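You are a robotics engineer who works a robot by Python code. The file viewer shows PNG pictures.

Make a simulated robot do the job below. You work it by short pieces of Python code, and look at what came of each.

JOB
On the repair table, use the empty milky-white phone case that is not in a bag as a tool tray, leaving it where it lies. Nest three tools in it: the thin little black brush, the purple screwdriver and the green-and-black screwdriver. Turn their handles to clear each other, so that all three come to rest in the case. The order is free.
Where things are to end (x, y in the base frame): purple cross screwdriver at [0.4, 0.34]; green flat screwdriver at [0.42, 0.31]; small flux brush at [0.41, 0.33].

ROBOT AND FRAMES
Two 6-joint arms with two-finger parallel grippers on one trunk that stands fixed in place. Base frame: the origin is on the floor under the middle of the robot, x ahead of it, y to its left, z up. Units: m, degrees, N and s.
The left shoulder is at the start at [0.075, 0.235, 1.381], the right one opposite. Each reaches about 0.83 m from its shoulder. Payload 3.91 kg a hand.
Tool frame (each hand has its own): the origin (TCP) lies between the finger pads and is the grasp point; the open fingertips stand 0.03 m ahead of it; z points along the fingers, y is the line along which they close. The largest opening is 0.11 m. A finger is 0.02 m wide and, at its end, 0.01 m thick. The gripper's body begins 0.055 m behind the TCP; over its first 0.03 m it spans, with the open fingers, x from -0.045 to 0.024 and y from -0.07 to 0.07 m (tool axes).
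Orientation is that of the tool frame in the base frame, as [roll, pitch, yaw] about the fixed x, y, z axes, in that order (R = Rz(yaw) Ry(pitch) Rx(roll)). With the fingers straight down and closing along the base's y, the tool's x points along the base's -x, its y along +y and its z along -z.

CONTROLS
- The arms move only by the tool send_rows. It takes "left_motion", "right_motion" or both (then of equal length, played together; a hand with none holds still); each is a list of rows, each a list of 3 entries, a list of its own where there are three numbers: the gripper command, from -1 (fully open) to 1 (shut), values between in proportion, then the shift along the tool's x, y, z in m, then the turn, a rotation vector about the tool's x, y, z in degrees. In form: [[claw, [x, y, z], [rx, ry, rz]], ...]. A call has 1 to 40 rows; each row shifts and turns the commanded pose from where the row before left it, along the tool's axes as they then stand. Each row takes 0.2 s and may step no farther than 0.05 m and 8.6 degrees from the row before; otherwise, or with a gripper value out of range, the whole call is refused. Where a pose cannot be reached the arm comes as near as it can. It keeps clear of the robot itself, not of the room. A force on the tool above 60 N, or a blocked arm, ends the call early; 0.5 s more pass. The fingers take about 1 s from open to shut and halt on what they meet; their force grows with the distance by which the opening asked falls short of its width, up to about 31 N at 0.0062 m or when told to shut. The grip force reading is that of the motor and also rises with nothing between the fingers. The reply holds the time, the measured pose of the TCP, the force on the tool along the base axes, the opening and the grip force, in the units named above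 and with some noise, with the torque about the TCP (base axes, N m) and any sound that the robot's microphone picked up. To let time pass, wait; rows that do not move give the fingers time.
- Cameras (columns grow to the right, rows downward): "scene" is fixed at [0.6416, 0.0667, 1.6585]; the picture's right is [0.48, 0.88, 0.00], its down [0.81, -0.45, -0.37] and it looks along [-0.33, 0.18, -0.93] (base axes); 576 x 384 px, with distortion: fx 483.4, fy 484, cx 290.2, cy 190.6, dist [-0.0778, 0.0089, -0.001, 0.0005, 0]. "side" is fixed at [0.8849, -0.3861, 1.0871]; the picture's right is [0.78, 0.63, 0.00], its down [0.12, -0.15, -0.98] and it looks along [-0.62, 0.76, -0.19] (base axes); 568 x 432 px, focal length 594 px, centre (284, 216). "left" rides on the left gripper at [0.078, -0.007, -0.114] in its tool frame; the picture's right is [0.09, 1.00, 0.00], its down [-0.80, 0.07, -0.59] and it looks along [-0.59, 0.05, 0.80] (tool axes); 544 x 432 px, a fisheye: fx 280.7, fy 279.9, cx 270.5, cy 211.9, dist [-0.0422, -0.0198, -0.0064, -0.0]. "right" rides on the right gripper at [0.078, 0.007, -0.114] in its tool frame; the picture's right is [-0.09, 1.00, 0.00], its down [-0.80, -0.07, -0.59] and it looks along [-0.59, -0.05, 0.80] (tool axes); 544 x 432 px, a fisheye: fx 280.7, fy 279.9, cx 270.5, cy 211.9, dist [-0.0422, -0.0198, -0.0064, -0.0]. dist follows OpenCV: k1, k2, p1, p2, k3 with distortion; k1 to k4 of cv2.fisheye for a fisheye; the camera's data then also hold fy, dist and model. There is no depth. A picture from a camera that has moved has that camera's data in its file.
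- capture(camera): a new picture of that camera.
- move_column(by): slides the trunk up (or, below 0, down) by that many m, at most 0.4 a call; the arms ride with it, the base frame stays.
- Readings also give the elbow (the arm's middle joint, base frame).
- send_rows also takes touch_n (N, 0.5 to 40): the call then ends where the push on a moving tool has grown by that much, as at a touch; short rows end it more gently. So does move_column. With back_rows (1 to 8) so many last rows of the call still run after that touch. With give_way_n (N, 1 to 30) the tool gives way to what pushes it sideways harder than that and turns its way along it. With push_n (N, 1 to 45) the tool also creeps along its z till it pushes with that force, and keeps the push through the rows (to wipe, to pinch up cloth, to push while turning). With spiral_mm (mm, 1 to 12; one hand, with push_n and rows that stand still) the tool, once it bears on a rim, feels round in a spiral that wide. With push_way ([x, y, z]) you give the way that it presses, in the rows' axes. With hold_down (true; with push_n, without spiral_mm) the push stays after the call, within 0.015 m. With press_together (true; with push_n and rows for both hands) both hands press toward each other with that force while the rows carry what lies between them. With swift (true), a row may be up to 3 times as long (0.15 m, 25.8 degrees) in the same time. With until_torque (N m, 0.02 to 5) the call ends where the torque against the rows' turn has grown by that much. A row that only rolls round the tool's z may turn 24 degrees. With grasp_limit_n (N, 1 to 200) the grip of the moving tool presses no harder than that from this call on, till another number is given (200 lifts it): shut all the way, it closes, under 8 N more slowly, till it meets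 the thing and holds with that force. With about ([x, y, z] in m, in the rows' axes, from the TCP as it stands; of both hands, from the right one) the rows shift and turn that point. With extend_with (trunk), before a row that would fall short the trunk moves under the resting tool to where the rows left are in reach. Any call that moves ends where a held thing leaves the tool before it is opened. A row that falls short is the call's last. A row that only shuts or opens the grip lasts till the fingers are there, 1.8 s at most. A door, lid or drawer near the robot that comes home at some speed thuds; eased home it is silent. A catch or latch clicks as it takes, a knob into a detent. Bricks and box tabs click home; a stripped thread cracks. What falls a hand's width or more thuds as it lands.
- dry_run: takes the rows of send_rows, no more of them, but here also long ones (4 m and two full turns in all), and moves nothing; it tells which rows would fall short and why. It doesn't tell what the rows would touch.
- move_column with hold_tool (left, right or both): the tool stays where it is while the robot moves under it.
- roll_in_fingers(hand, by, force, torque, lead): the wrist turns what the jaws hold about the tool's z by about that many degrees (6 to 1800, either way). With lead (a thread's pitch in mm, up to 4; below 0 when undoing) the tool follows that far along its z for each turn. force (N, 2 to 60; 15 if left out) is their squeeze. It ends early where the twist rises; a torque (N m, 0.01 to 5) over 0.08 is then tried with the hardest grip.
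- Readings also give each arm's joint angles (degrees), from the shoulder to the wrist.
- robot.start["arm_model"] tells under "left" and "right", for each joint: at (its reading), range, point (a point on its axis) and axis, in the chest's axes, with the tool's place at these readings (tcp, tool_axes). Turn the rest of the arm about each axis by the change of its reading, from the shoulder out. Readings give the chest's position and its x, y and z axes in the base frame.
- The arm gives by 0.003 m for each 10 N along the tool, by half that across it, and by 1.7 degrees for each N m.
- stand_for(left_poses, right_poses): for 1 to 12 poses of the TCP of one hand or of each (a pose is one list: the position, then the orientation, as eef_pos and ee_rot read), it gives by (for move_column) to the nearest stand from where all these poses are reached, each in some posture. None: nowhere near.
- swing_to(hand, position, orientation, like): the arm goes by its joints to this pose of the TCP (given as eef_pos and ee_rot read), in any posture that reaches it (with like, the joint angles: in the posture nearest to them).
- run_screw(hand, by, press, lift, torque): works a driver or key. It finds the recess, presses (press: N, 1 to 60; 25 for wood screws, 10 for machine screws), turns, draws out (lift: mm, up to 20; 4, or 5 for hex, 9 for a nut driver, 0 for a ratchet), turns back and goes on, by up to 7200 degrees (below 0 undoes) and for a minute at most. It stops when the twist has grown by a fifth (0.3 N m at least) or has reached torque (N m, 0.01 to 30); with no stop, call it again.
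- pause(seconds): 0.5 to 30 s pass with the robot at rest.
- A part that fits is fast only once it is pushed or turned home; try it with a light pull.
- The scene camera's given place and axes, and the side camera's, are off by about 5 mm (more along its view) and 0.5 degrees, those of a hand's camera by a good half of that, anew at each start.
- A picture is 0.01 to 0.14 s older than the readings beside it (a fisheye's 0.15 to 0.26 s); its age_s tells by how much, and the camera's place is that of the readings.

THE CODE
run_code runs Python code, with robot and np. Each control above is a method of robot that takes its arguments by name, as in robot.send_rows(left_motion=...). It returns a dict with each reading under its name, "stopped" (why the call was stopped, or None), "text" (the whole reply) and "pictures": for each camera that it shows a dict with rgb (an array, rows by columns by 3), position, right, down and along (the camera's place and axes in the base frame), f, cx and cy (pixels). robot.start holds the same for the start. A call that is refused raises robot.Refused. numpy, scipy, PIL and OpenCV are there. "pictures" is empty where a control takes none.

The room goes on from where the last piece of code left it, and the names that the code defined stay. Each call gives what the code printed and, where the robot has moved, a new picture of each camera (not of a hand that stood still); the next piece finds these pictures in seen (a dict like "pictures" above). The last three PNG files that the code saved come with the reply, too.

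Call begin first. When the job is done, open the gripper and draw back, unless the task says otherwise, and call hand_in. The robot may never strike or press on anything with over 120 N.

Request:
begin()

```text
The code runs in /workdir/runs/start0.
t: 0.0
left_eef_pos: [0.2789, 0.3744, 0.9891]
left_ee_rot: [-179.9, 0.0, 179.9]
left_force: [0.4, 0.0, 0.5]
left_wrist_torque: [-0.02, -0.01, -0.01]
left_finger_gap: 0.1099
left_finger_force: 0.0
left_joint angles: [-16.6, 42.0, 0.0, 129.4, 41.9, -103.5, 22.0]
left_elbow: [0.0041, 0.4652, 1.127]
right_eef_pos: [0.5966, 0.0588, 1.1308]
right_ee_rot: [-180.0, -0.2, -180.0]
right_force: [0.7, 0.8, -0.2]
right_wrist_torque: [0.01, 0.01, 0.04]
right_finger_gap: 0.1098
right_finger_force: 0.0
right_joint angles: [60.0, -20.4, 0.0, 58.2, -4.6, -115.3, 27.7]
right_elbow: [0.3517, -0.0699, 1.2146]
trunk travel left (down, up): [-0.875, 0.065]
chest position: [0.0043, 0.0033, 1.3806]
chest axes: [[1.0, 0.0, -0.0032], [0.0, 1.0, -0.0023], [0.0032, 0.0023, 1.0]]
at 0 s; pictures: scene, right, left, side
```

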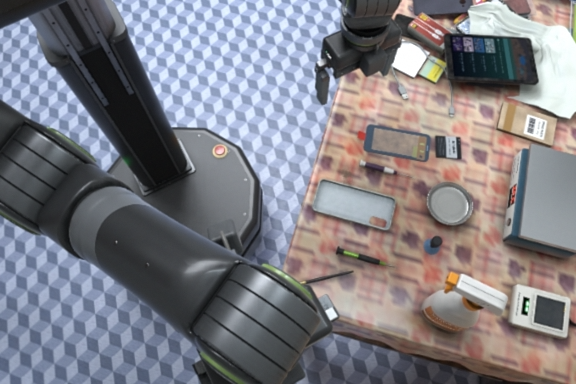

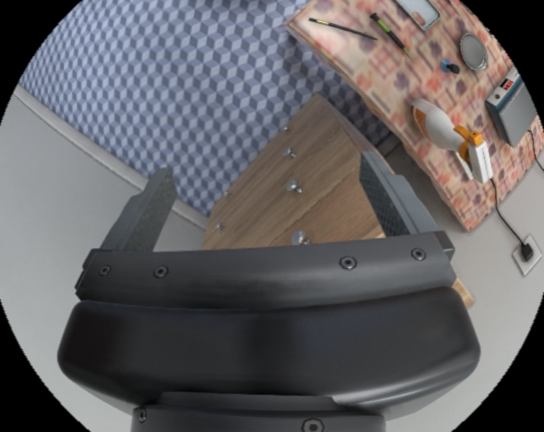

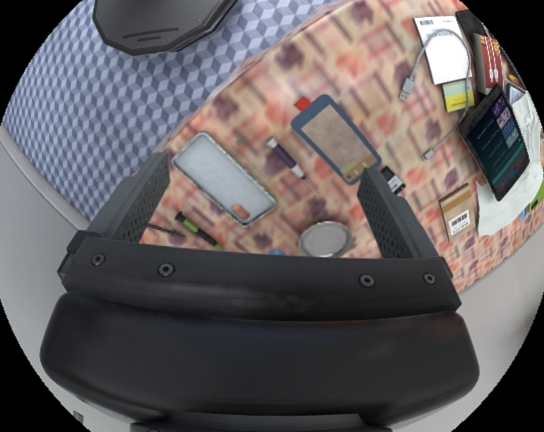

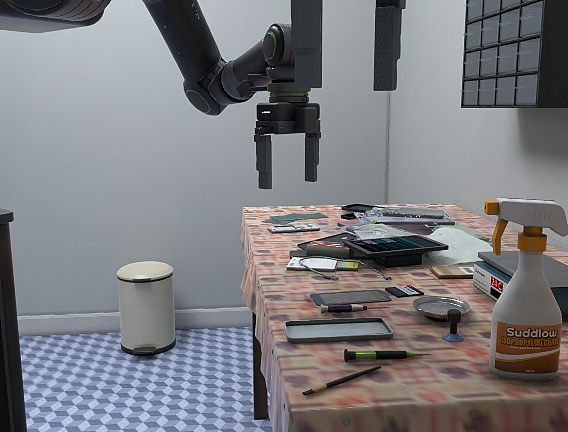

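```python
import cv2, json
from PIL import Image
st=robot.start
print(st.keys())
for k,p in st['pictures'].items():
    print(k,{a:(b if a!='rgb' else b.shape) for a,b in p.items()})
print(st['arm_model'])
def big(p,name,box=None,s=3):
    im=p['rgb'] if isinstance(p,dict) else p
    if box: im=im[box[1]:box[3],box[0]:box[2]]
    im=cv2.resize(im,None,fx=s,fy=s,interpolation=cv2.INTER_CUBIC)
    Image.fromarray(im).save(name)
big(st['pictures']['scene'],'a.png',(280,90,520,330),4)
big(st['pictures']['side'],'b.png',(240,240,520,432),4)
big(st['pictures']['left'],'c.png',(130,70,420,270),4)
```

```text
dict_keys(['stopped', 'text', 't', 'left_eef_pos', 'left_ee_rot', 'left_force', 'left_wrist_torque', 'left_finger_gap', 'left_finger_force', 'left_joint angles', 'left_elbow', 'right_eef_pos', 'right_ee_rot', 'right_force', 'right_wrist_torque', 'right_finger_gap', 'right_finger_force', 'right_joint angles', 'right_elbow', 'trunk travel left (down, up)', 'chest position', 'chest axes', 'pictures', 'arm_model'])
scene {'position': array([0.6416, 0.0667, 1.6585]), 'right': array([0.4814, 0.8765, 0.    ]), 'down': array([ 0.814 , -0.4471, -0.3708]), 'along': array([-0.325 ,  0.1785, -0.9287]), 'f': 483.4, 'cx': 290.2, 'cy': 190.6, 'fy': 484.0, 'dist': array([-0.0778,  0.0089, -0.001 ,  0.0005,  0.    ]), 'model': 'radial', 'age_s': 0.021, 'rgb': (384, 576, 3)}
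right {'position': array([0.5195, 0.0658, 1.2438]), 'right': array([ 0.0875,  0.9962, -0.0018]), 'down': array([ 0.8017, -0.0693,  0.5937]), 'along': array([ 0.5913, -0.0534, -0.8046]), 'f': 280.7, 'cx': 270.5, 'cy': 211.9, 'fy': 279.9, 'dist': array([-0.0422, -0.0198, -0.0064, -0.    ]), 'model': 'fisheye', 'age_s': 0.152, 'rgb': (432, 544, 3)}
left {'position': array([0.2   , 0.3681, 1.1029]), 'right': array([-8.800e-02,  9.961e-01, -7.000e-04]), 'down': array([0.8016, 0.0712, 0.5936]), 'along': array([ 0.5914,  0.0517, -0.8048]), 'f': 280.7, 'cx': 270.5, 'cy': 211.9, 'fy': 279.9, 'dist': array([-0.0422, -0.0198, -0.0064, -0.    ]), 'model': 'fisheye', 'age_s': 0.219, 'rgb': (432, 544, 3)}
side {'position': array([ 0.8849, -0.3861,  1.0871]), 'right': array([0.7762, 0.6305, 0.    ]), 'down': array([ 0.1197, -0.1474, -0.9818]), 'along': array([-0.619 ,  0.7621, -0.1899]), 'f': 593.5, 'cx': 284.0, 'cy': 216.0, 'age_s': 0.026, 'rgb': (432, 568, 3)}
{'left': {'at': [-16.64, 41.99, 0.0, 129.39, 41.86, -103.47, 21.97], 'range': [[-66.0, 170.0], [-23.0, 147.0], [0.0, 0.0], [2.0, 144.0], [-164.0, 164.0], [-115.0, 115.0], [-172.0, 172.0]], 'point': [[0.0755, 0.1618, 0.0008], [0.0706, 0.2317, 0.0016], [0.0442, 0.3011, -0.0726], [0.0018, 0.4646, -0.2512], [0.0937, 0.4419, -0.2436], [0.2713, 0.37, -0.1969], [0.2716, 0.3702, -0.2519]], 'axis': [[0.0008, -0.9683, -0.2496], [0.959, 0.0715, -0.2741], [0.0, 0.0, 0.0], [-0.1308, -0.7466, -0.6522], [-0.9006, 0.3645, -0.2367], [-0.374, -0.9274, -0.0053], [-0.0056, -0.0034, 1.0]], 'slides': [False, False, False, False, False, False, False], 'tcp': [0.2723, 0.3707, -0.3869], 'tool_axes': [[-1.0, -0.0001, -0.0056], [-0.0001, 1.0, 0.0034], [0.0056, 0.0034, -1.0]]}, 'right': {'at': [59.98, -20.42, 0.0, 58.21, -4.62, -115.27, 27.71], 'range': [[-66.0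, 170.0], [-23.0, 147.0], [0.0, 0.0], [2.0, 144.0], [-164.0, 164.0], [-115.0, 115.0], [-172.0, 172.0]], 'point': [[0.0755, -0.1681, 0.0], [0.0905, -0.236, 0.0083], [0.1654, -0.1886, -0.048], [0.3501, -0.0737, -0.1625], [0.4311, -0.0294, -0.1403], [0.5886, 0.0531, -0.055], [0.5888, 0.0533, -0.11]], 'axis': [[-0.0008, -0.9695, 0.2452], [-0.4976, -0.2123, -0.841], [0.0, 0.0, 0.0], [0.4937, -0.8665, -0.0734], [0.7987, 0.4184, 0.4324], [0.4644, -0.8856, -0.0008], [0.0051, 0.0036, -1.0]], 'slides': [False, False, False, False, False, False, False], 'tcp': [0.5895, 0.0538, -0.245], 'tool_axes': [[-1.0, 0.0007, -0.0051], [0.0007, 1.0, 0.0036], [0.0051, 0.0036, -1.0]]}}
at 0 s; pictures: a.png, b.png, c.png
```

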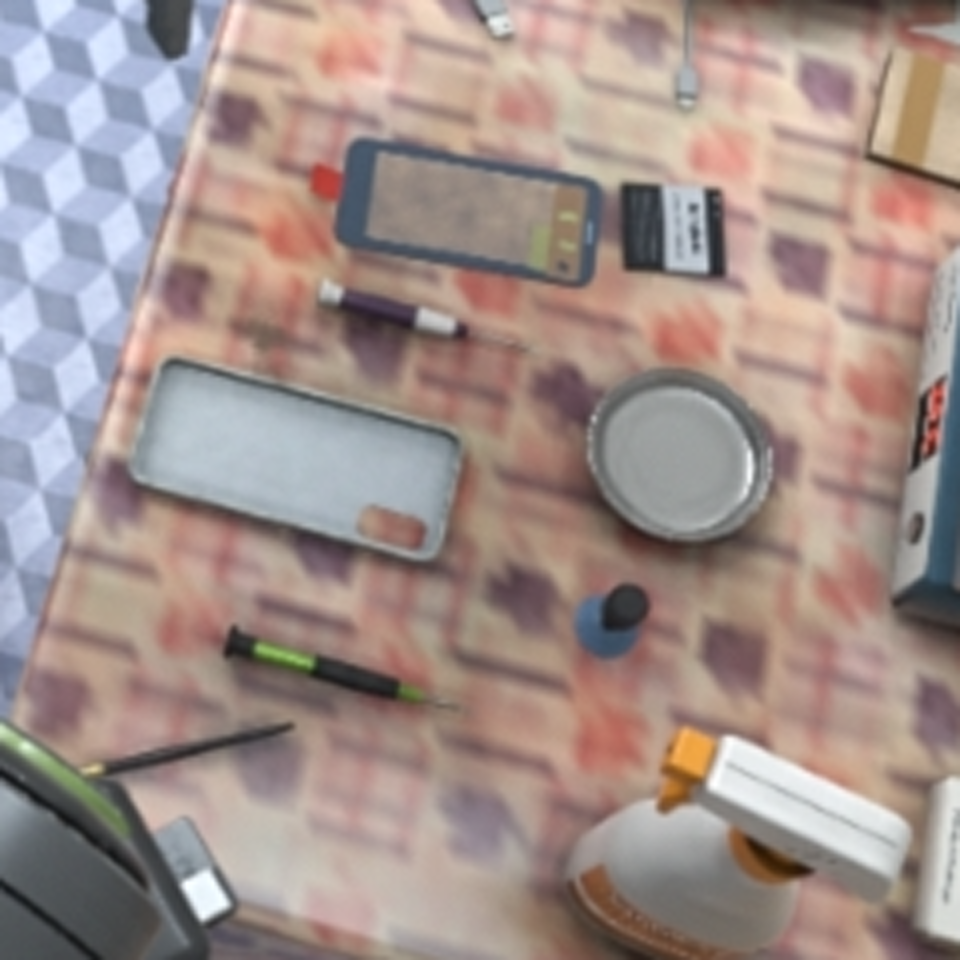

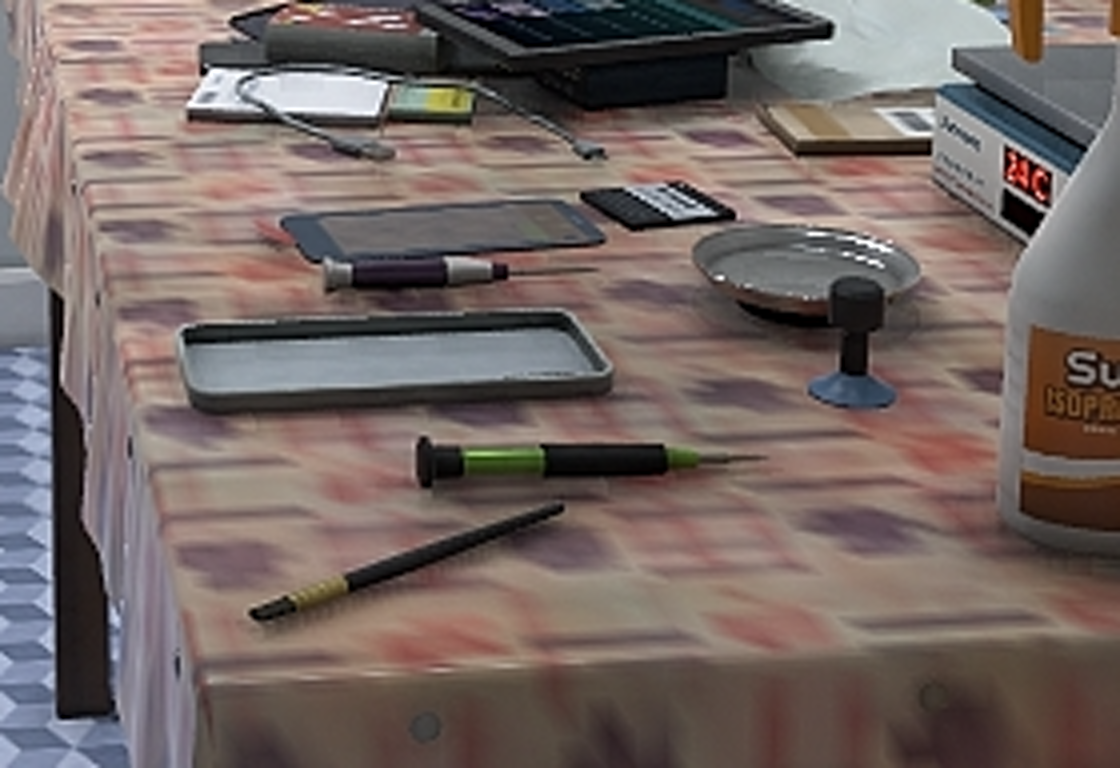

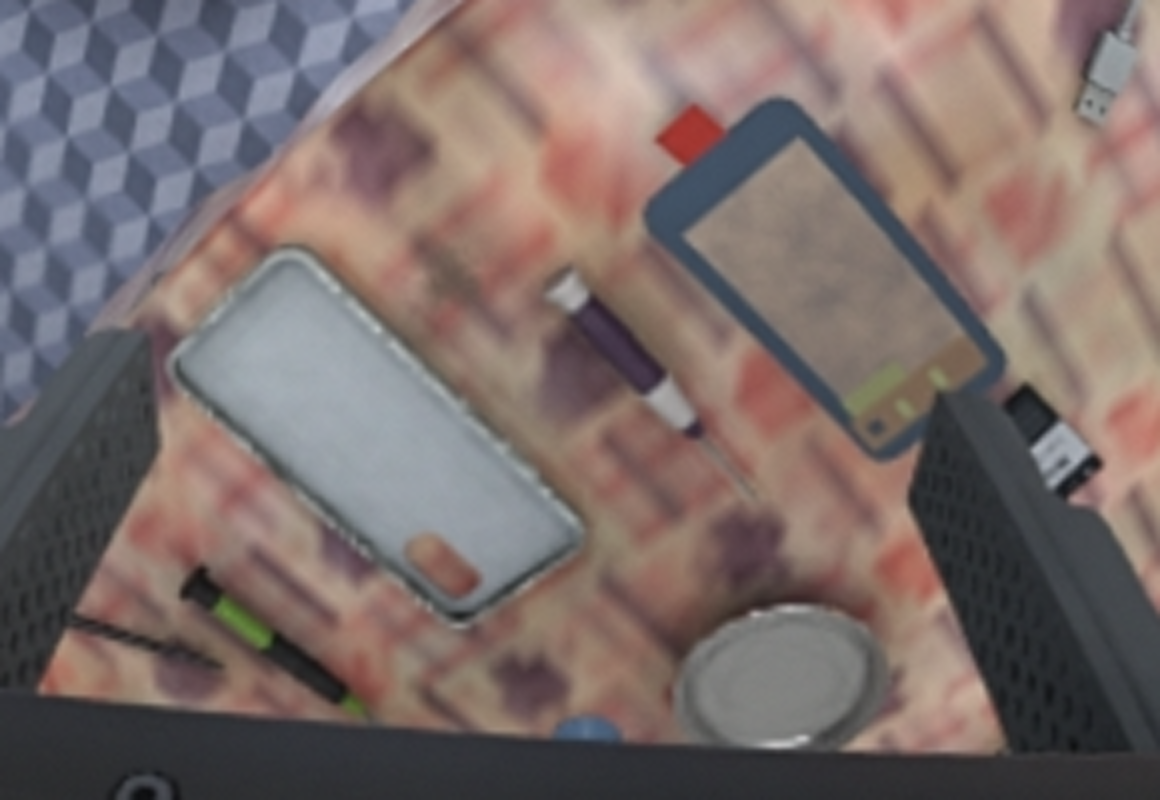

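```python
from scipy.spatial.transform import Rotation as Rot
def ray(p,uv):
    K=np.array([[p['f'],0,p['cx']],[0,p.get('fy',p['f']),p['cy']],[0,0,1.]])
    pt=np.array([[uv]],float)
    m=p.get('model')
    if m=='fisheye': xy=cv2.fisheye.undistortPoints(pt,K,np.array(p['dist'],float))[0,0]
    elif m=='radial': xy=cv2.undistortPoints(pt,K,np.array(p['dist'],float))[0,0]
    else: xy=np.array([(uv[0]-p['cx'])/p['f'],(uv[1]-p['cy'])/p['f']])
    d=xy[0]*np.array(p['right'])+xy[1]*np.array(p['down'])+np.array(p['along'])
    return np.array(p['position'],float),d/np.linalg.norm(d)
def proj(p,X):
    X=np.atleast_2d(X)-p['position']
    c=np.stack([X@p['right'],X@p['down'],X@p['along']],1)
    K=np.array([[p['f'],0,p['cx']],[0,p.get('fy',p['f']),p['cy']],[0,0,1.]])
    m=p.get('model')
    if m=='fisheye': return cv2.fisheye.projectPoints(c[None],np.zeros(3),np.zeros(3),K,np.array(p['dist'],float))[0][0]
    d=np.array(p['dist'],float) if m=='radial' else np.zeros(5)
    return cv2.projectPoints(c,np.zeros(3),np.zeros(3),K,d)[0][:,0]
def onz(p,uv,z):
    o,d=ray(p,uv); return o+d*(z-o[2])/d[2]
def tri(*obs):
    A=np.zeros((3,3));b=np.zeros(3);rs=[ray(p,uv) for p,uv in obs]
    for o,d in rs:
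        M=np.eye(3)-np.outer(d,d);A+=M;b+=M@o
    X=np.linalg.solve(A,b)
    return X,[float(np.linalg.norm(np.cross(X-o,d))) for o,d in rs]
P0=st['pictures']
def u(box,s,xy): return ((xy[0]+.5)/s-.5+box[0],(xy[1]+.5)/s-.5+box[1])
A=lambda *xy:(P0['scene'],u((280,90),4,xy)); B=lambda *xy:(P0['side'],u((240,240),4,xy)); C=lambda *xy:(P0['left'],u((130,70),4,xy))
np.set_printoptions(precision=4,suppress=True)
pts={'purple cap':[A(322,292),B(325,274),C(558,281)],
'purple nose':[A(467,331),B(508,271),C(698,435)],
'purple tip':[A(535,349),B(597,269),C(760,503)],
'green cap':[A(228,642),B(420,462),C(190,578)],
'green nose':[A(427,697),B(698,459),C(368,718)],
'green tip':[A(460,707),B(768,457)],
'brush end':[A(293,726),B(564,508),C(222,664)],
'case c1':[A(167,360),B(180,326),C(292,247)],
'case c2':[A(461,435),B(572,311),C(584,535)],
'case c3':[A(436,558),B(611,372),C(458,625)],
'case c4':[A(134,476),B(195,392),C(170,367)]}
for k,v in pts.items():
    X,e=tri(*v);print(k,X,np.array(e))
```

```text
purple cap [0.3393 0.3865 0.7513] [0.0109 0.0039 0.0082]
purple nose [0.3944 0.4417 0.7497] [0.0102 0.0038 0.0076]
purple tip [0.4208 0.4687 0.7492] [0.0088 0.0037 0.0064]
green cap [0.4749 0.2491 0.7543] [0.0102 0.0037 0.0089]
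green nose [0.5447 0.3193 0.7517] [0.01   0.0054 0.0071]
green tip [0.5562 0.3438 0.7422] [0.0002 0.0002]
brush end [0.5251 0.2565 0.7496] [0.0099 0.0035 0.009 ]
case c1 [0.3328 0.2971 0.7536] [0.0106 0.0035 0.0087]
case c2 [0.442  0.4061 0.7531] [0.0102 0.0027 0.0092]
case c3 [0.4882 0.359  0.7547] [0.0108 0.0037 0.0083]
case c4 [0.3789 0.2506 0.7543] [0.0113 0.0048 0.0086]
at 0 s; pictures: none, as the robot has not moved
```

```python
state={'r':st}
def Rof(e): return Rot.from_euler('xyz',e,degrees=True)
def pose(h): 
    r=state['r']; return np.array(r[h+'_eef_pos'],float),Rof(r[h+'_ee_rot'])
def down(yaw,pitch=0): 
    # yaw: heading of -x_tool (the way the camera looks)
    return Rot.from_euler('z',yaw,degrees=True)*Rot.from_euler('y',pitch,degrees=True)*Rof([180,0,180])
grip={'left':-1.,'right':-1.}
def mkrows(p0,R0,p1,R1,g,step=0.03,astep=6.,nmin=1):
    rv=(R0.inv()*R1).as_rotvec()
    n=max(nmin,int(np.ceil(np.linalg.norm(p1-p0)/step)),int(np.ceil(np.degrees(np.linalg.norm(rv))/astep)))
    rows=[];R=R0
    for i in range(n):
        rows.append([float(g),[float(x) for x in R.inv().apply((p1-p0)/n)],[float(x) for x in np.degrees(rv/n)]])
        R=R*Rot.from_rotvec(rv/n)
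    return rows
def rep(r,h='left'):
    print(h,'t',r['t'],'pos',np.array(r[h+'_eef_pos']),'rot',r[h+'_ee_rot'],'F',r[h+'_force'],'gap',r[h+'_finger_gap'],'gf',r[h+'_finger_force'],'stop',r['stopped'])
def send(h,rows,**kw):
    r=robot.send_rows(**{h+'_motion':rows},**kw); state['r']=r; return r
def go(h,p,R=None,g=None,step=0.03,astep=6.,quiet=False,hold=0,**kw):
    p0,R0=pose(h)
    if R is None: R=R0
    if g is not None: grip[h]=g
    rows=mkrows(p0,R0,np.array(p,float),R,grip[h],step,astep)+[[grip[h],[0,0,0],[0,0,0]]]*hold
    r=send(h,rows,**kw)
    if not quiet: rep(r,h)
    return r
def dry(h,p,R):
    p0,R0=pose(h)
    return robot.dry_run(**{h+'_motion':mkrows(p0,R0,np.array(p,float),R,grip[h],0.05,8)})['text']
def cap(c):
    r=robot.capture(camera=c); return r['pictures'][c]
print(dry('left',[0.41,0.33,0.88],down(45)))
r=go('left',[0.41,0.33,0.88],down(45))
print(r['text'])
V=[]
def snap(h='left'):
    robot.pause(seconds=0.5)
    r=robot.capture(camera=h); p=dict(r['pictures'][h])
    if h+'_eef_pos' in r: state['r']=r
    p['pose']=pose(h); p['hand']=h; V.append(p); return p
p=snap(); big(p,'a.png',None,2)
```

```text
every row is in reach
left t 2.2 pos [0.4112 0.3307 0.8802] rot [179.9, 0.2, -135.0] F [-1.0, -0.2, -0.8] gap 0.1099 gf 0.1 stop None
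t: 2.2
left_eef_pos: [0.4112, 0.3307, 0.8802]
left_ee_rot: [179.9, 0.2, -135.0]
left_force: [-1.0, -0.2, -0.8]
left_wrist_torque: [0.01, -0.05, -0.01]
left_finger_gap: 0.1099
left_finger_force: 0.1
left_joint angles: [2.6, 16.9, 0.0, 96.7, 17.0, -98.8, 47.7]
left_elbow: [0.1191, 0.337, 1.0464]
right_eef_pos: [0.5961, 0.0588, 1.1313]
right_ee_rot: [-180.0, -0.2, 179.9]
right_force: [-0.4, -0.1, 0.5]
right_wrist_torque: [-0.01, 0.02, 0.0]
right_finger_gap: 0.1098
right_finger_force: 0.0
right_joint angles: [60.0, -20.6, 0.0, 58.4, -4.8, -115.5, 27.8]
right_elbow: [0.3508, -0.0699, 1.2147]
left joints allow a turn about the tool's z of: [220.0, -120.0]
trunk travel left (down, up): [-0.875, 0.065]
chest position: [0.0052, 0.002, 1.3799]
chest axes: [[1.0, 0.0, -0.0036], [0.0, 1.0, -0.0018], [0.0036, 0.0018, 1.0]]
at 3 s; pictures: scene, left, side, a.png
```

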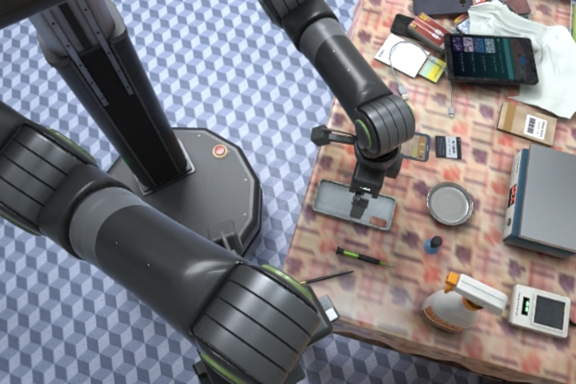

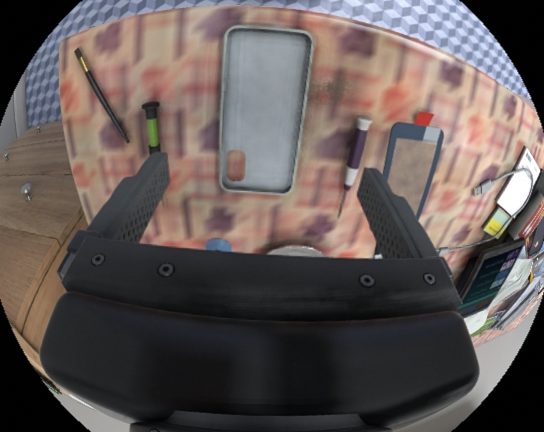

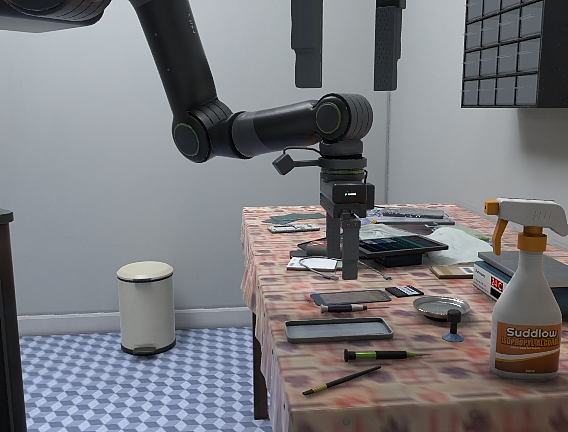

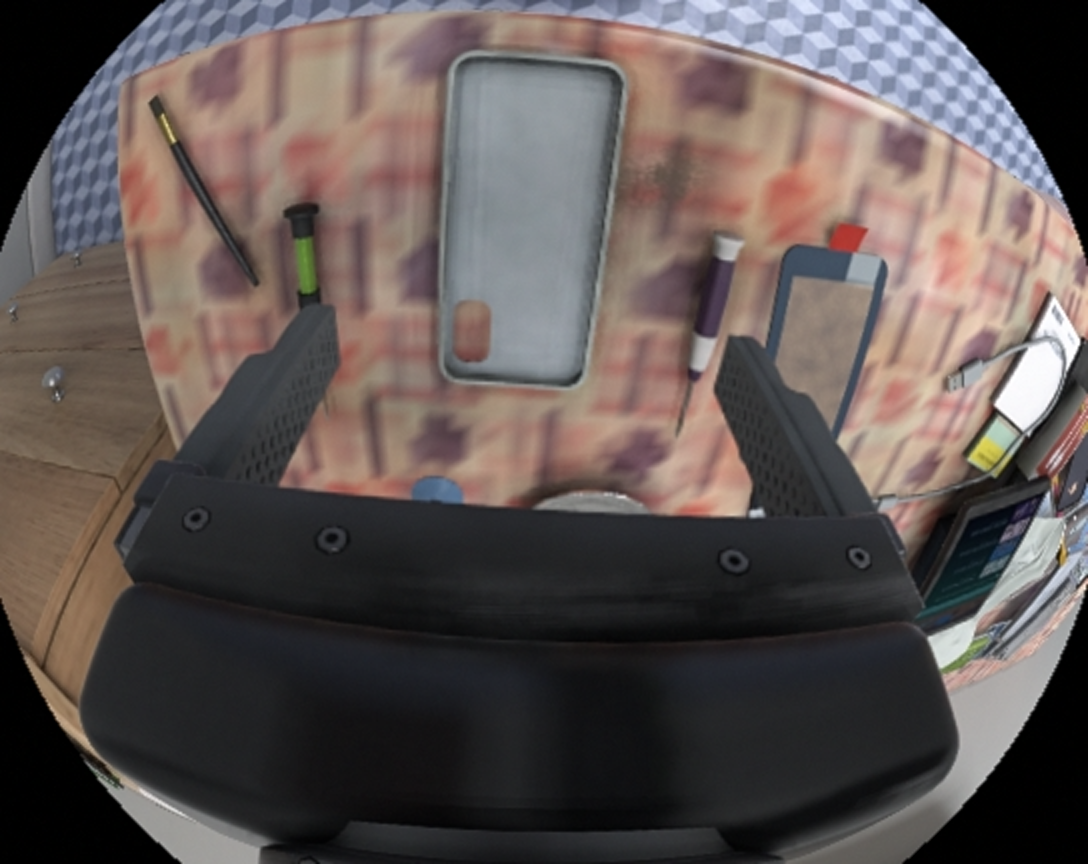

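```python
for (x,y,z,yaw) in [(0.38,0.41,0.85,45),(0.40,0.36,0.85,90),(0.42,0.32,0.85,135),(0.42,0.32,0.85,45),(0.50,0.27,0.85,45),(0.46,0.28,0.85,0),(0.43,0.30,0.85,-45)]:
    go('left',[x,y,z],down(yaw),astep=8)
    snap()
def ortho(p,z,c=(0.43,0.32),half=(0.18,0.18),res=0.0004,ang=45):
    # picture's right = u (long axis of the case), up = v
    a=np.radians(ang);U=np.array([np.cos(a),np.sin(a),0]);W=np.array([-np.sin(a),np.cos(a),0])
    us=np.arange(-half[0],half[0],res);vs=-np.arange(-half[1],half[1],res)
    uu,vv=np.meshgrid(us,vs)
    X=np.array([c[0],c[1],z])+uu[...,None]*U+vv[...,None]*W
    uv=proj(p,X.reshape(-1,3)).reshape(len(vs),len(us),2).astype(np.float32)
    return cv2.remap(p['rgb'],uv[...,0],uv[...,1],cv2.INTER_CUBIC)
ims=[ortho(p,0.745,res=0.0008) for p in V]
Image.fromarray(np.vstack([np.hstack(ims[:4]),np.hstack(ims[4:8])])).save('a.png')
```

```text
left t 4.7 pos [0.3788 0.4094 0.8505] rot [179.8, 0.0, -134.9] F [0.1, -0.6, 0.3] gap 0.1099 gf 0.1 stop None
left t 6.9 pos [0.4    0.3585 0.851 ] rot [-179.9, -0.3, -90.1] F [0.5, -0.2, 0.1] gap 0.1099 gf 0.0 stop None
left t 9.3 pos [0.4189 0.3209 0.85  ] rot [-180.0, 0.0, -44.8] F [-0.1, -0.6, -0.4] gap 0.1099 gf 0.1 stop None
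left t 12.6 pos [0.4208 0.3202 0.8498] rot [179.8, -0.3, -135.2] F [0.2, 0.4, -0.6] gap 0.1099 gf 0.1 stop None
left t 14.4 pos [0.5001 0.2701 0.8506] rot [-180.0, 0.2, -134.9] F [-0.2, 0.3, 0.1] gap 0.1099 gf 0.1 stop None
left t 16.6 pos [0.4584 0.2799 0.8499] rot [-179.8, 0.2, 179.6] F [-0.2, 0.0, -0.5] gap 0.1099 gf 0.1 stop None
left t 18.6 pos [0.4296 0.3004 0.8503] rot [-179.8, -0.3, 135.4] F [0.4, 0.5, 0.4] gap 0.1099 gf 0.1 stop None
at 19 s; pictures: scene, left, side, a.png
```

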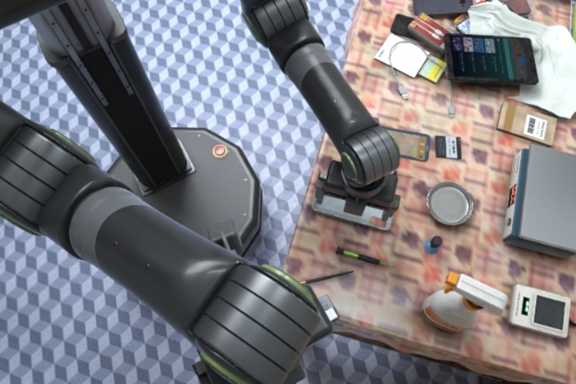

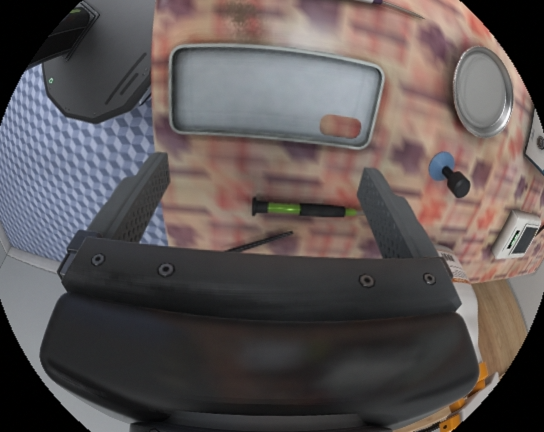

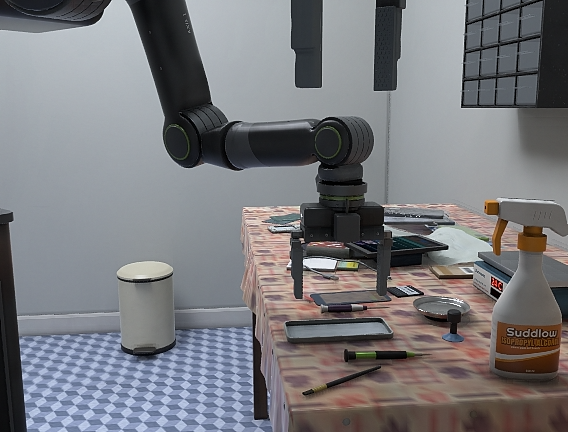

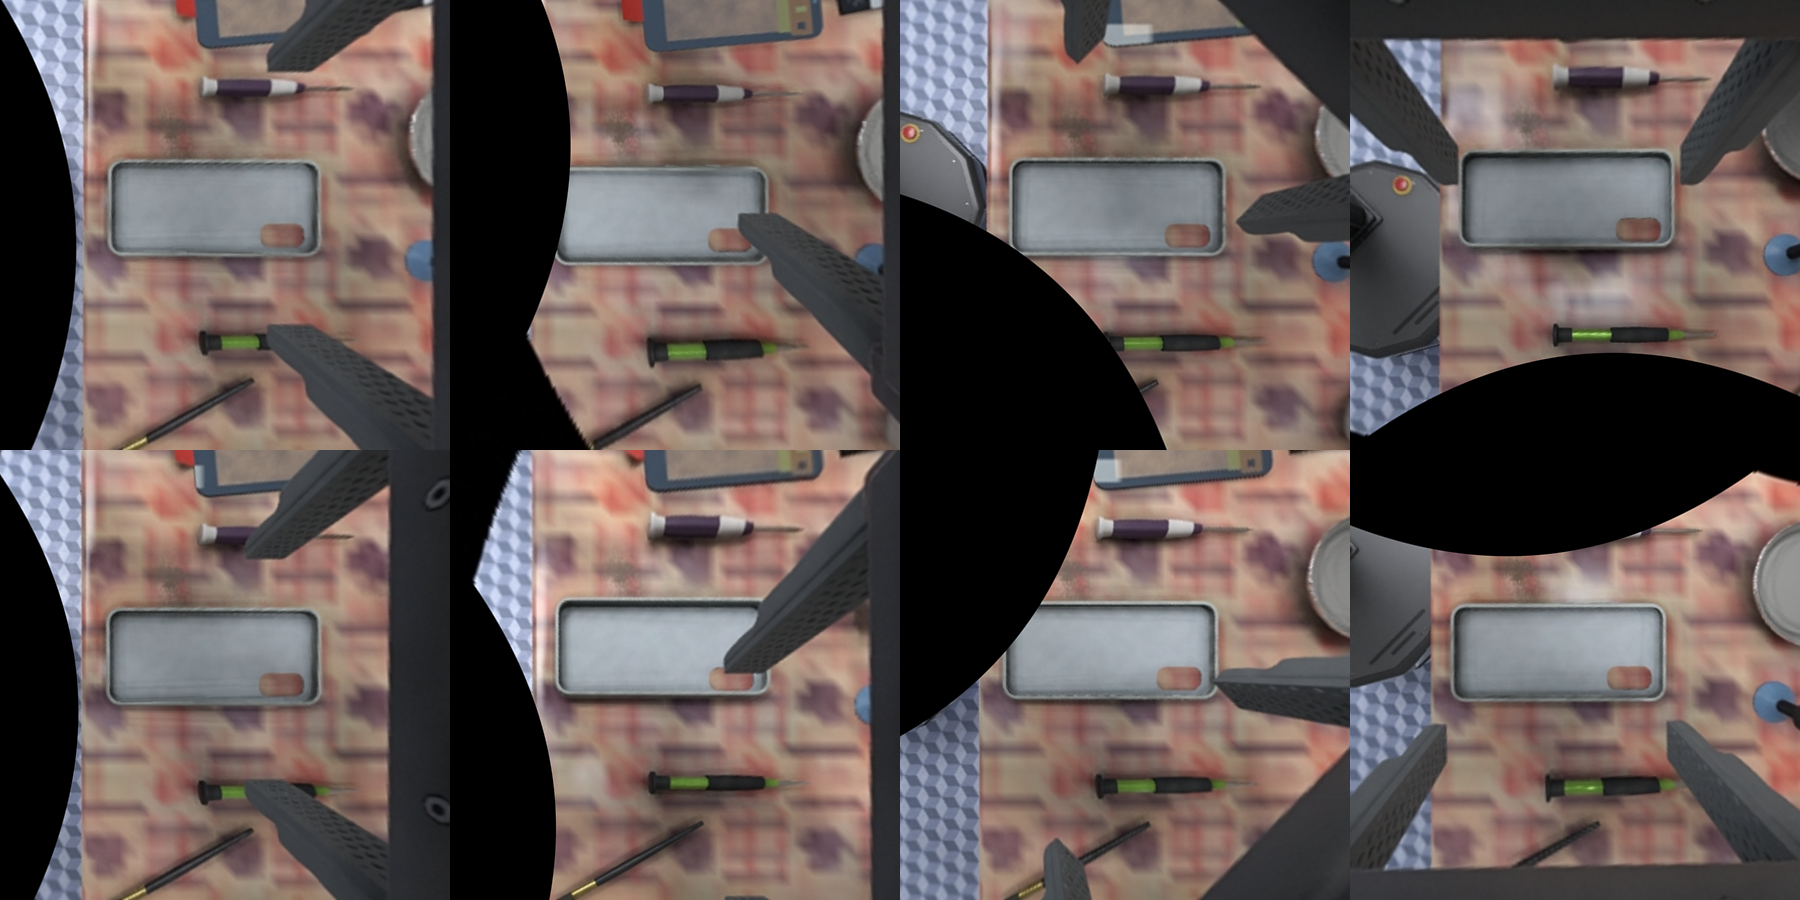

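```python
from scipy.optimize import least_squares
C0=np.array([0.43,0.32]);U=np.array([1,1,0])/2**.5;W=np.array([-1,1,0])/2**.5
def uvw(u_,v_,z): return np.array([C0[0],C0[1],z])+u_*U+v_*W
def touv(X): d=np.array(X)-[C0[0],C0[1],0]; return np.array([d@U,d@W,d[2]])
res=0.0006;half=0.2
def o2X(x,y,z=0.745): return uvw(-half+x*res,half-y*res,z)
gm=np.full((432,544),255,np.uint8)
cv2.fillPoly(gm,[np.array([[0,432],[0,260],[60,225],[110,175],[145,146],[174,146],[176,190],[150,238],[370,246],[352,195],[358,162],[386,162],[420,195],[460,250],[544,300],[544,432]])],0)
yy,xx=np.mgrid[:432,:544]; gm[(xx-270.5)**2+(yy-212)**2>262**2]=0; gm[:3]=0
O=[];M=[]
for p in V:
    o=ortho(p,0.745,half=(half,half),res=res); q=dict(p); q['rgb']=gm
    m=ortho(q,0.745,half=(half,half),res=res)>250
    # mask out things
    us=-half+np.arange(o.shape[1])*res; vs=half-np.arange(o.shape[0])*res; uu,vv=np.meshgrid(us,vs)
    m&=uu>-0.105
    for (a,b,c,d) in [(-0.1,0.083,-0.035,0.062),(-0.025,0.105,0.095,0.128),(-0.028,0.11,-0.11,-0.078),(0.14,0.3,-0.06,0.12),(-0.1,0.03,-0.2,-0.115),(-0.04,0.2,0.135,0.3)]:
        m&=~((uu>a)&(uu<b)&(vv>c)&(vv<d))
    f=cv2.GaussianBlur(o.astype(np.float32),(0,0),1.5); f=f/(cv2.GaussianBlur(f,(0,0),14)+5)-1
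    O.append(f);M.append(m)
obs=[];h=22;S=22
for i in range(len(V)):
  for j in range(i+1,len(V)):
    for y in range(h+S,O[i].shape[0]-h-S-1,24):
      for x in range(h+S,O[i].shape[1]-h-S-1,24):
        if not M[i][y-h:y+h+1,x-h:x+h+1].all() or not M[j][y-h:y+h+1,x-h:x+h+1].all(): continue
        c=cv2.matchTemplate(O[j][y-h-S:y+h+S+1,x-h-S:x+h+S+1],O[i][y-h:y+h+1,x-h:x+h+1],cv2.TM_CCOEFF_NORMED)
        _,mx,_,(a,b)=cv2.minMaxLoc(c)
        if mx<0.8 or min(a,b)<1 or max(a,b)>2*S-1: continue
        dx=0.5*(c[b,a-1]-c[b,a+1])/(c[b,a-1]-2*c[b,a]+c[b,a+1]);dy=0.5*(c[b-1,a]-c[b+1,a])/(c[b-1,a]-2*c[b,a]+c[b+1,a])
        obs.append((i,j,o2X(x,y),o2X(x+a-S+dx,y+b-S+dy)))
print(len(obs))
def camR(p): return np.stack([p['right'],p['down'],p['along']],1)
I=np.array([o[0] for o in obs]);J=np.array([o[1] for o in obs])
Rs=np.array([camR(p) for p in V]);Ts=np.array([p['position'] for p in V])
di=np.array([Rs[o[0]].T@(o[2]-Ts[o[0]]) for o in obs]);dj=np.array([Rs[o[1]].T@(o[3]-Ts[o[1]]) for o in obs])
def resid(x):
    dR=Rot.from_rotvec(x[:3]).as_matrix();e=x[7:].reshape(-1,6)
    R=Rot.from_rotvec(e[:,:3]).as_matrix()@Rs@dR;T=Ts+Rs@x[3:6]+e[:,3:]
    def hit(K,d):
        w=np.einsum('nij,nj->ni',R[K],d);return T[K]+w*((x[6]-T[K][:,2])/w[:,2])[:,None]
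    return np.r_[((hit(I,di)-hit(J,dj))[:,:2]/0.0007).ravel(),x[:3]/0.007,x[3:6]/0.004,(e[:,:3]/0.0015).ravel(),(e[:,3:]/0.0004).ravel()]
x0=np.zeros(7+6*len(V));x0[6]=0.745
s=least_squares(resid,x0,loss='soft_l1',x_scale=0.001)
cal=s.x;print(np.degrees(cal[:3]),cal[3:7],np.std(resid(x0)[:2*len(obs)]),np.median(abs(s.fun[:2*len(obs)])));print(cal[7:].reshape(-1,6))
print(np.sqrt(np.diag(np.linalg.inv(s.jac.T@s.jac)))[:7])
```

```text
688
[-0.209   0.1328  0.053 ] [0.0033 0.0035 0.0019 0.7551] 5.764980865295949 0.20402173018316658
[[-0.0006  0.0006  0.0014 -0.0001 -0.0002  0.0002]
 [ 0.0007  0.0003  0.0007  0.0003 -0.0003  0.0008]
 [-0.0033  0.0001  0.0007 -0.0003 -0.0001 -0.0005]
 [ 0.0003 -0.0014 -0.0001 -0.      0.0001 -0.0007]
 [ 0.0011 -0.0006 -0.0005  0.0004  0.0007  0.0002]
 [ 0.0007 -0.0002 -0.0013 -0.0004 -0.0001  0.0003]
 [-0.0001 -0.002  -0.0003  0.0004  0.0002 -0.0003]
 [ 0.      0.0003 -0.0005 -0.0002  0.0001 -0.    ]]
[0.0012 0.0024 0.0031 0.0004 0.003  0.004  0.0051]
at 19 s; pictures: none, as the robot has not moved
```

```python
def fix(p):
    q=dict(p);R=camR(p);q['position']=p['position']+R@cal[3:6];R=R@Rot.from_rotvec(cal[:3]).as_matrix()
    q['right'],q['down'],q['along']=R.T;return q
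go('left',uvw(0.03,-0.055,0.85),down(45),g=1,astep=8)
go('left',uvw(0.03,-0.055,0.805),down(45))
p=snap();big(p,'a.png',(170,60,370,260),4)
r=go('left',uvw(0.03,-0.055,0.765),down(45),step=0.002,touch_n=2.5)
r=robot.pause(seconds=0.6);state['r']=r;rep(r)
```

```text
left t 21.8 pos [0.4917 0.3015 0.8489] rot [180.0, 0.1, -135.0] F [0.9, 0.2, 0.5] gap 0.0 gf 23.6 stop None
left t 22.7 pos [0.4909 0.3031 0.8063] rot [-179.9, 0.2, -135.3] F [0.2, 1.6, 0.8] gap 0.0 gf 23.4 stop None
left t 26.6 pos [0.4897 0.3024 0.7802] rot [-180.0, 0.0, -134.8] F [-1.1, -0.2, 0.8] gap 0.0 gf 23.1 stop stopped in row 14 (left hand): the force on the tool changed by as much as was asked; the commanded pose now lies on the row's line, as far along as the tool got
left t 27.1 pos [0.4897 0.3024 0.7802] rot [-180.0, 0.0, -134.8] F [-0.4, -0.6, 0.0] gap 0.0 gf 23.4 stop None
at 27 s; pictures: scene, left, side, a.png
```

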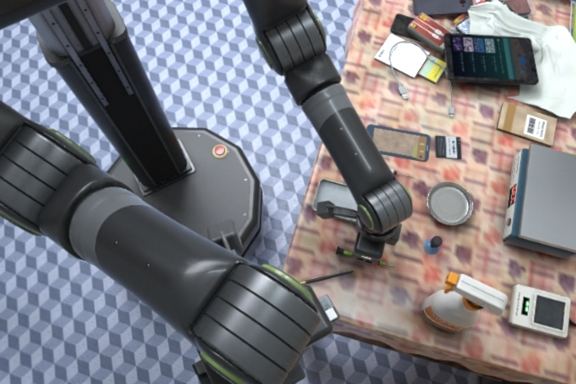

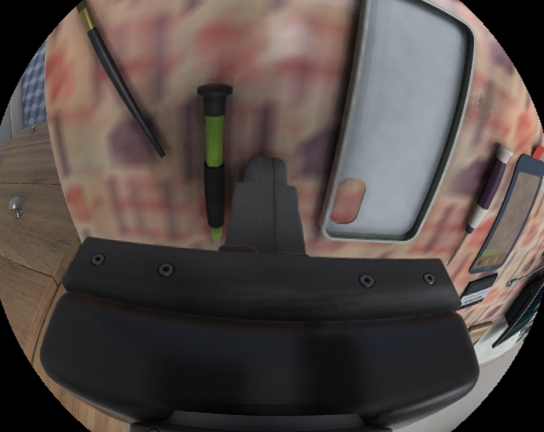

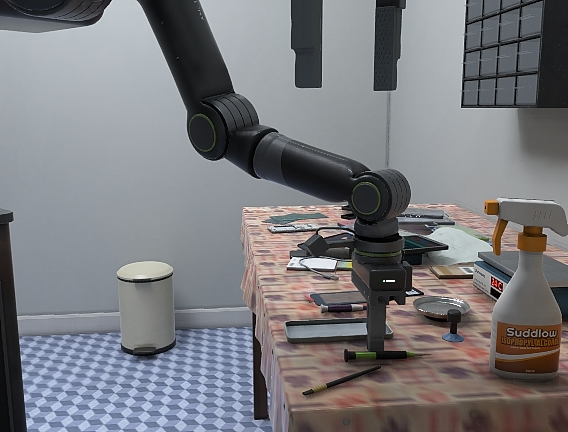

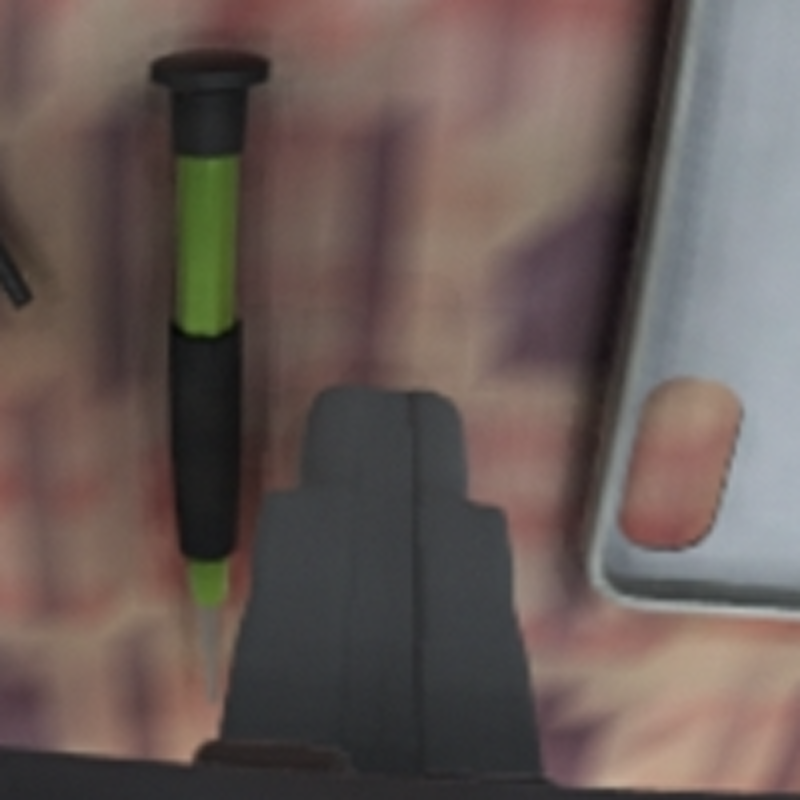

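```python
def dstep(h,d,g=None,hold=4,**kw):
    p0,R0=pose(h)
    if g is not None: grip[h]=g
    return send(h,[[grip[h],[float(x) for x in R0.inv().apply(d)],[0,0,0]]]+[[grip[h],[0,0,0],[0,0,0]]]*hold,**kw)
for k in range(8):
    r=dstep('left',[0,0,-0.0006]);rep(r)
    if r['left_force'][2]>3: break
p=snap()
go('left',uvw(0.03,-0.055,0.83),down(45))
```

```text
left t 28.2 pos [0.4897 0.3024 0.7802] rot [-180.0, 0.0, -134.8] F [-0.2, -0.1, 0.9] gap 0.0 gf 22.6 stop None
left t 29.3 pos [0.4897 0.3024 0.7802] rot [-180.0, 0.0, -134.8] F [-1.7, 0.3, 3.2] gap 0.0 gf 23.4 stop None
left t 30.8 pos [0.4917 0.3031 0.8294] rot [-180.0, 0.2, -135.3] F [-0.2, -0.2, 0.2] gap 0.0 gf 23.2 stop None
at 31 s; pictures: scene, left, side
```

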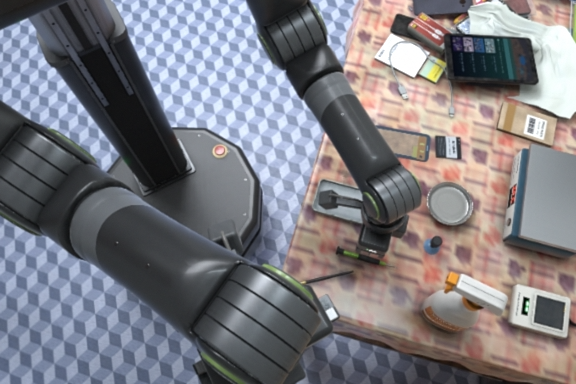

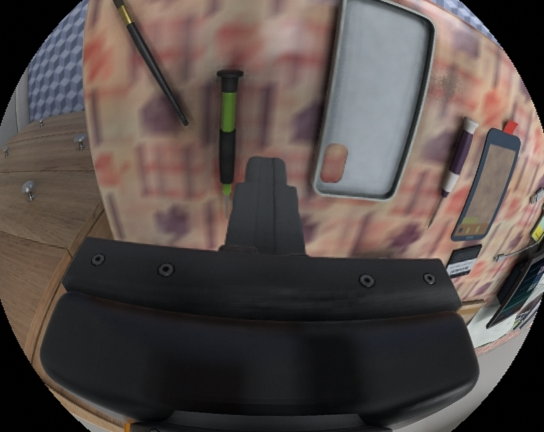

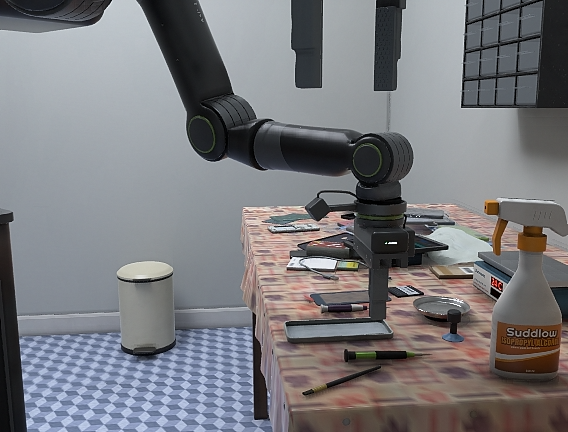

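```python
s=least_squares(lambda x:np.r_[resid(x),(x[6]-0.7502)/0.0002],cal,loss='soft_l1',x_scale=0.001);cal=s.x
print(np.degrees(cal[:3]),cal[3:7])
def gridimg(p,z,u0,u1,v0,v1,res=0.0002,raw=False):
    c=uvw((u0+u1)/2,(v0+v1)/2,0)
    im=ortho(p if raw else fix(p),z,c=c[:2],half=((u1-u0)/2,(v1-v0)/2),res=res).copy()
    im=(255*(im/255.)**0.75).astype(np.uint8)
    for k in range(int(np.ceil(u0*100)),int(np.floor(u1*100))+1):
        x=int(round((k/100-u0)/res));cv2.line(im,(x,0),(x,8),(0,0,255),1);cv2.putText(im,str(k*10),(x-10,20),0,0.35,(0,0,255),1)
        for l in range(int(np.ceil(v0*100)),int(np.floor(v1*100))+1):
            y=int(round((v1-l/100)/res));cv2.circle(im,(x,y),1,(0,255,255),-1)
    for l in range(int(np.ceil(v0*100)),int(np.floor(v1*100))+1):
        y=int(round((v1-l/100)/res));cv2.putText(im,str(l*10),(2,y+4),0,0.35,(0,0,255),1)
    return im
def sv(im,n): Image.fromarray(im).save(n)
sv(np.vstack([gridimg(V[4],0.760,-0.11,0.11,-0.04,0.07),gridimg(V[7],0.760,-0.11,0.11,-0.04,0.07)]),'a.png')
sv(np.vstack([gridimg(V[1],0.757,-0.04,0.12,0.08,0.15),gridimg(V[3],0.757,-0.04,0.12,0.08,0.15),gridimg(V[2],0.757,-0.04,0.12,0.08,0.15)]),'b.png')
sv(np.vstack([gridimg(V[5],0.756,-0.12,0.12,-0.2,-0.06)]),'c.png')
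for t in ([0.4,0.34,0],[0.42,0.31,0],[0.41,0.33,0]): print(touv(t))
```

```text
[-0.2082  0.1352  0.0499] [0.0032 0.0006 0.0057 0.7502]
[-0.0071  0.0354  0.    ]
[-0.0141  0.      0.    ]
[-0.0071  0.0212  0.    ]
at 31 s; pictures: a.png, b.png, c.png
```

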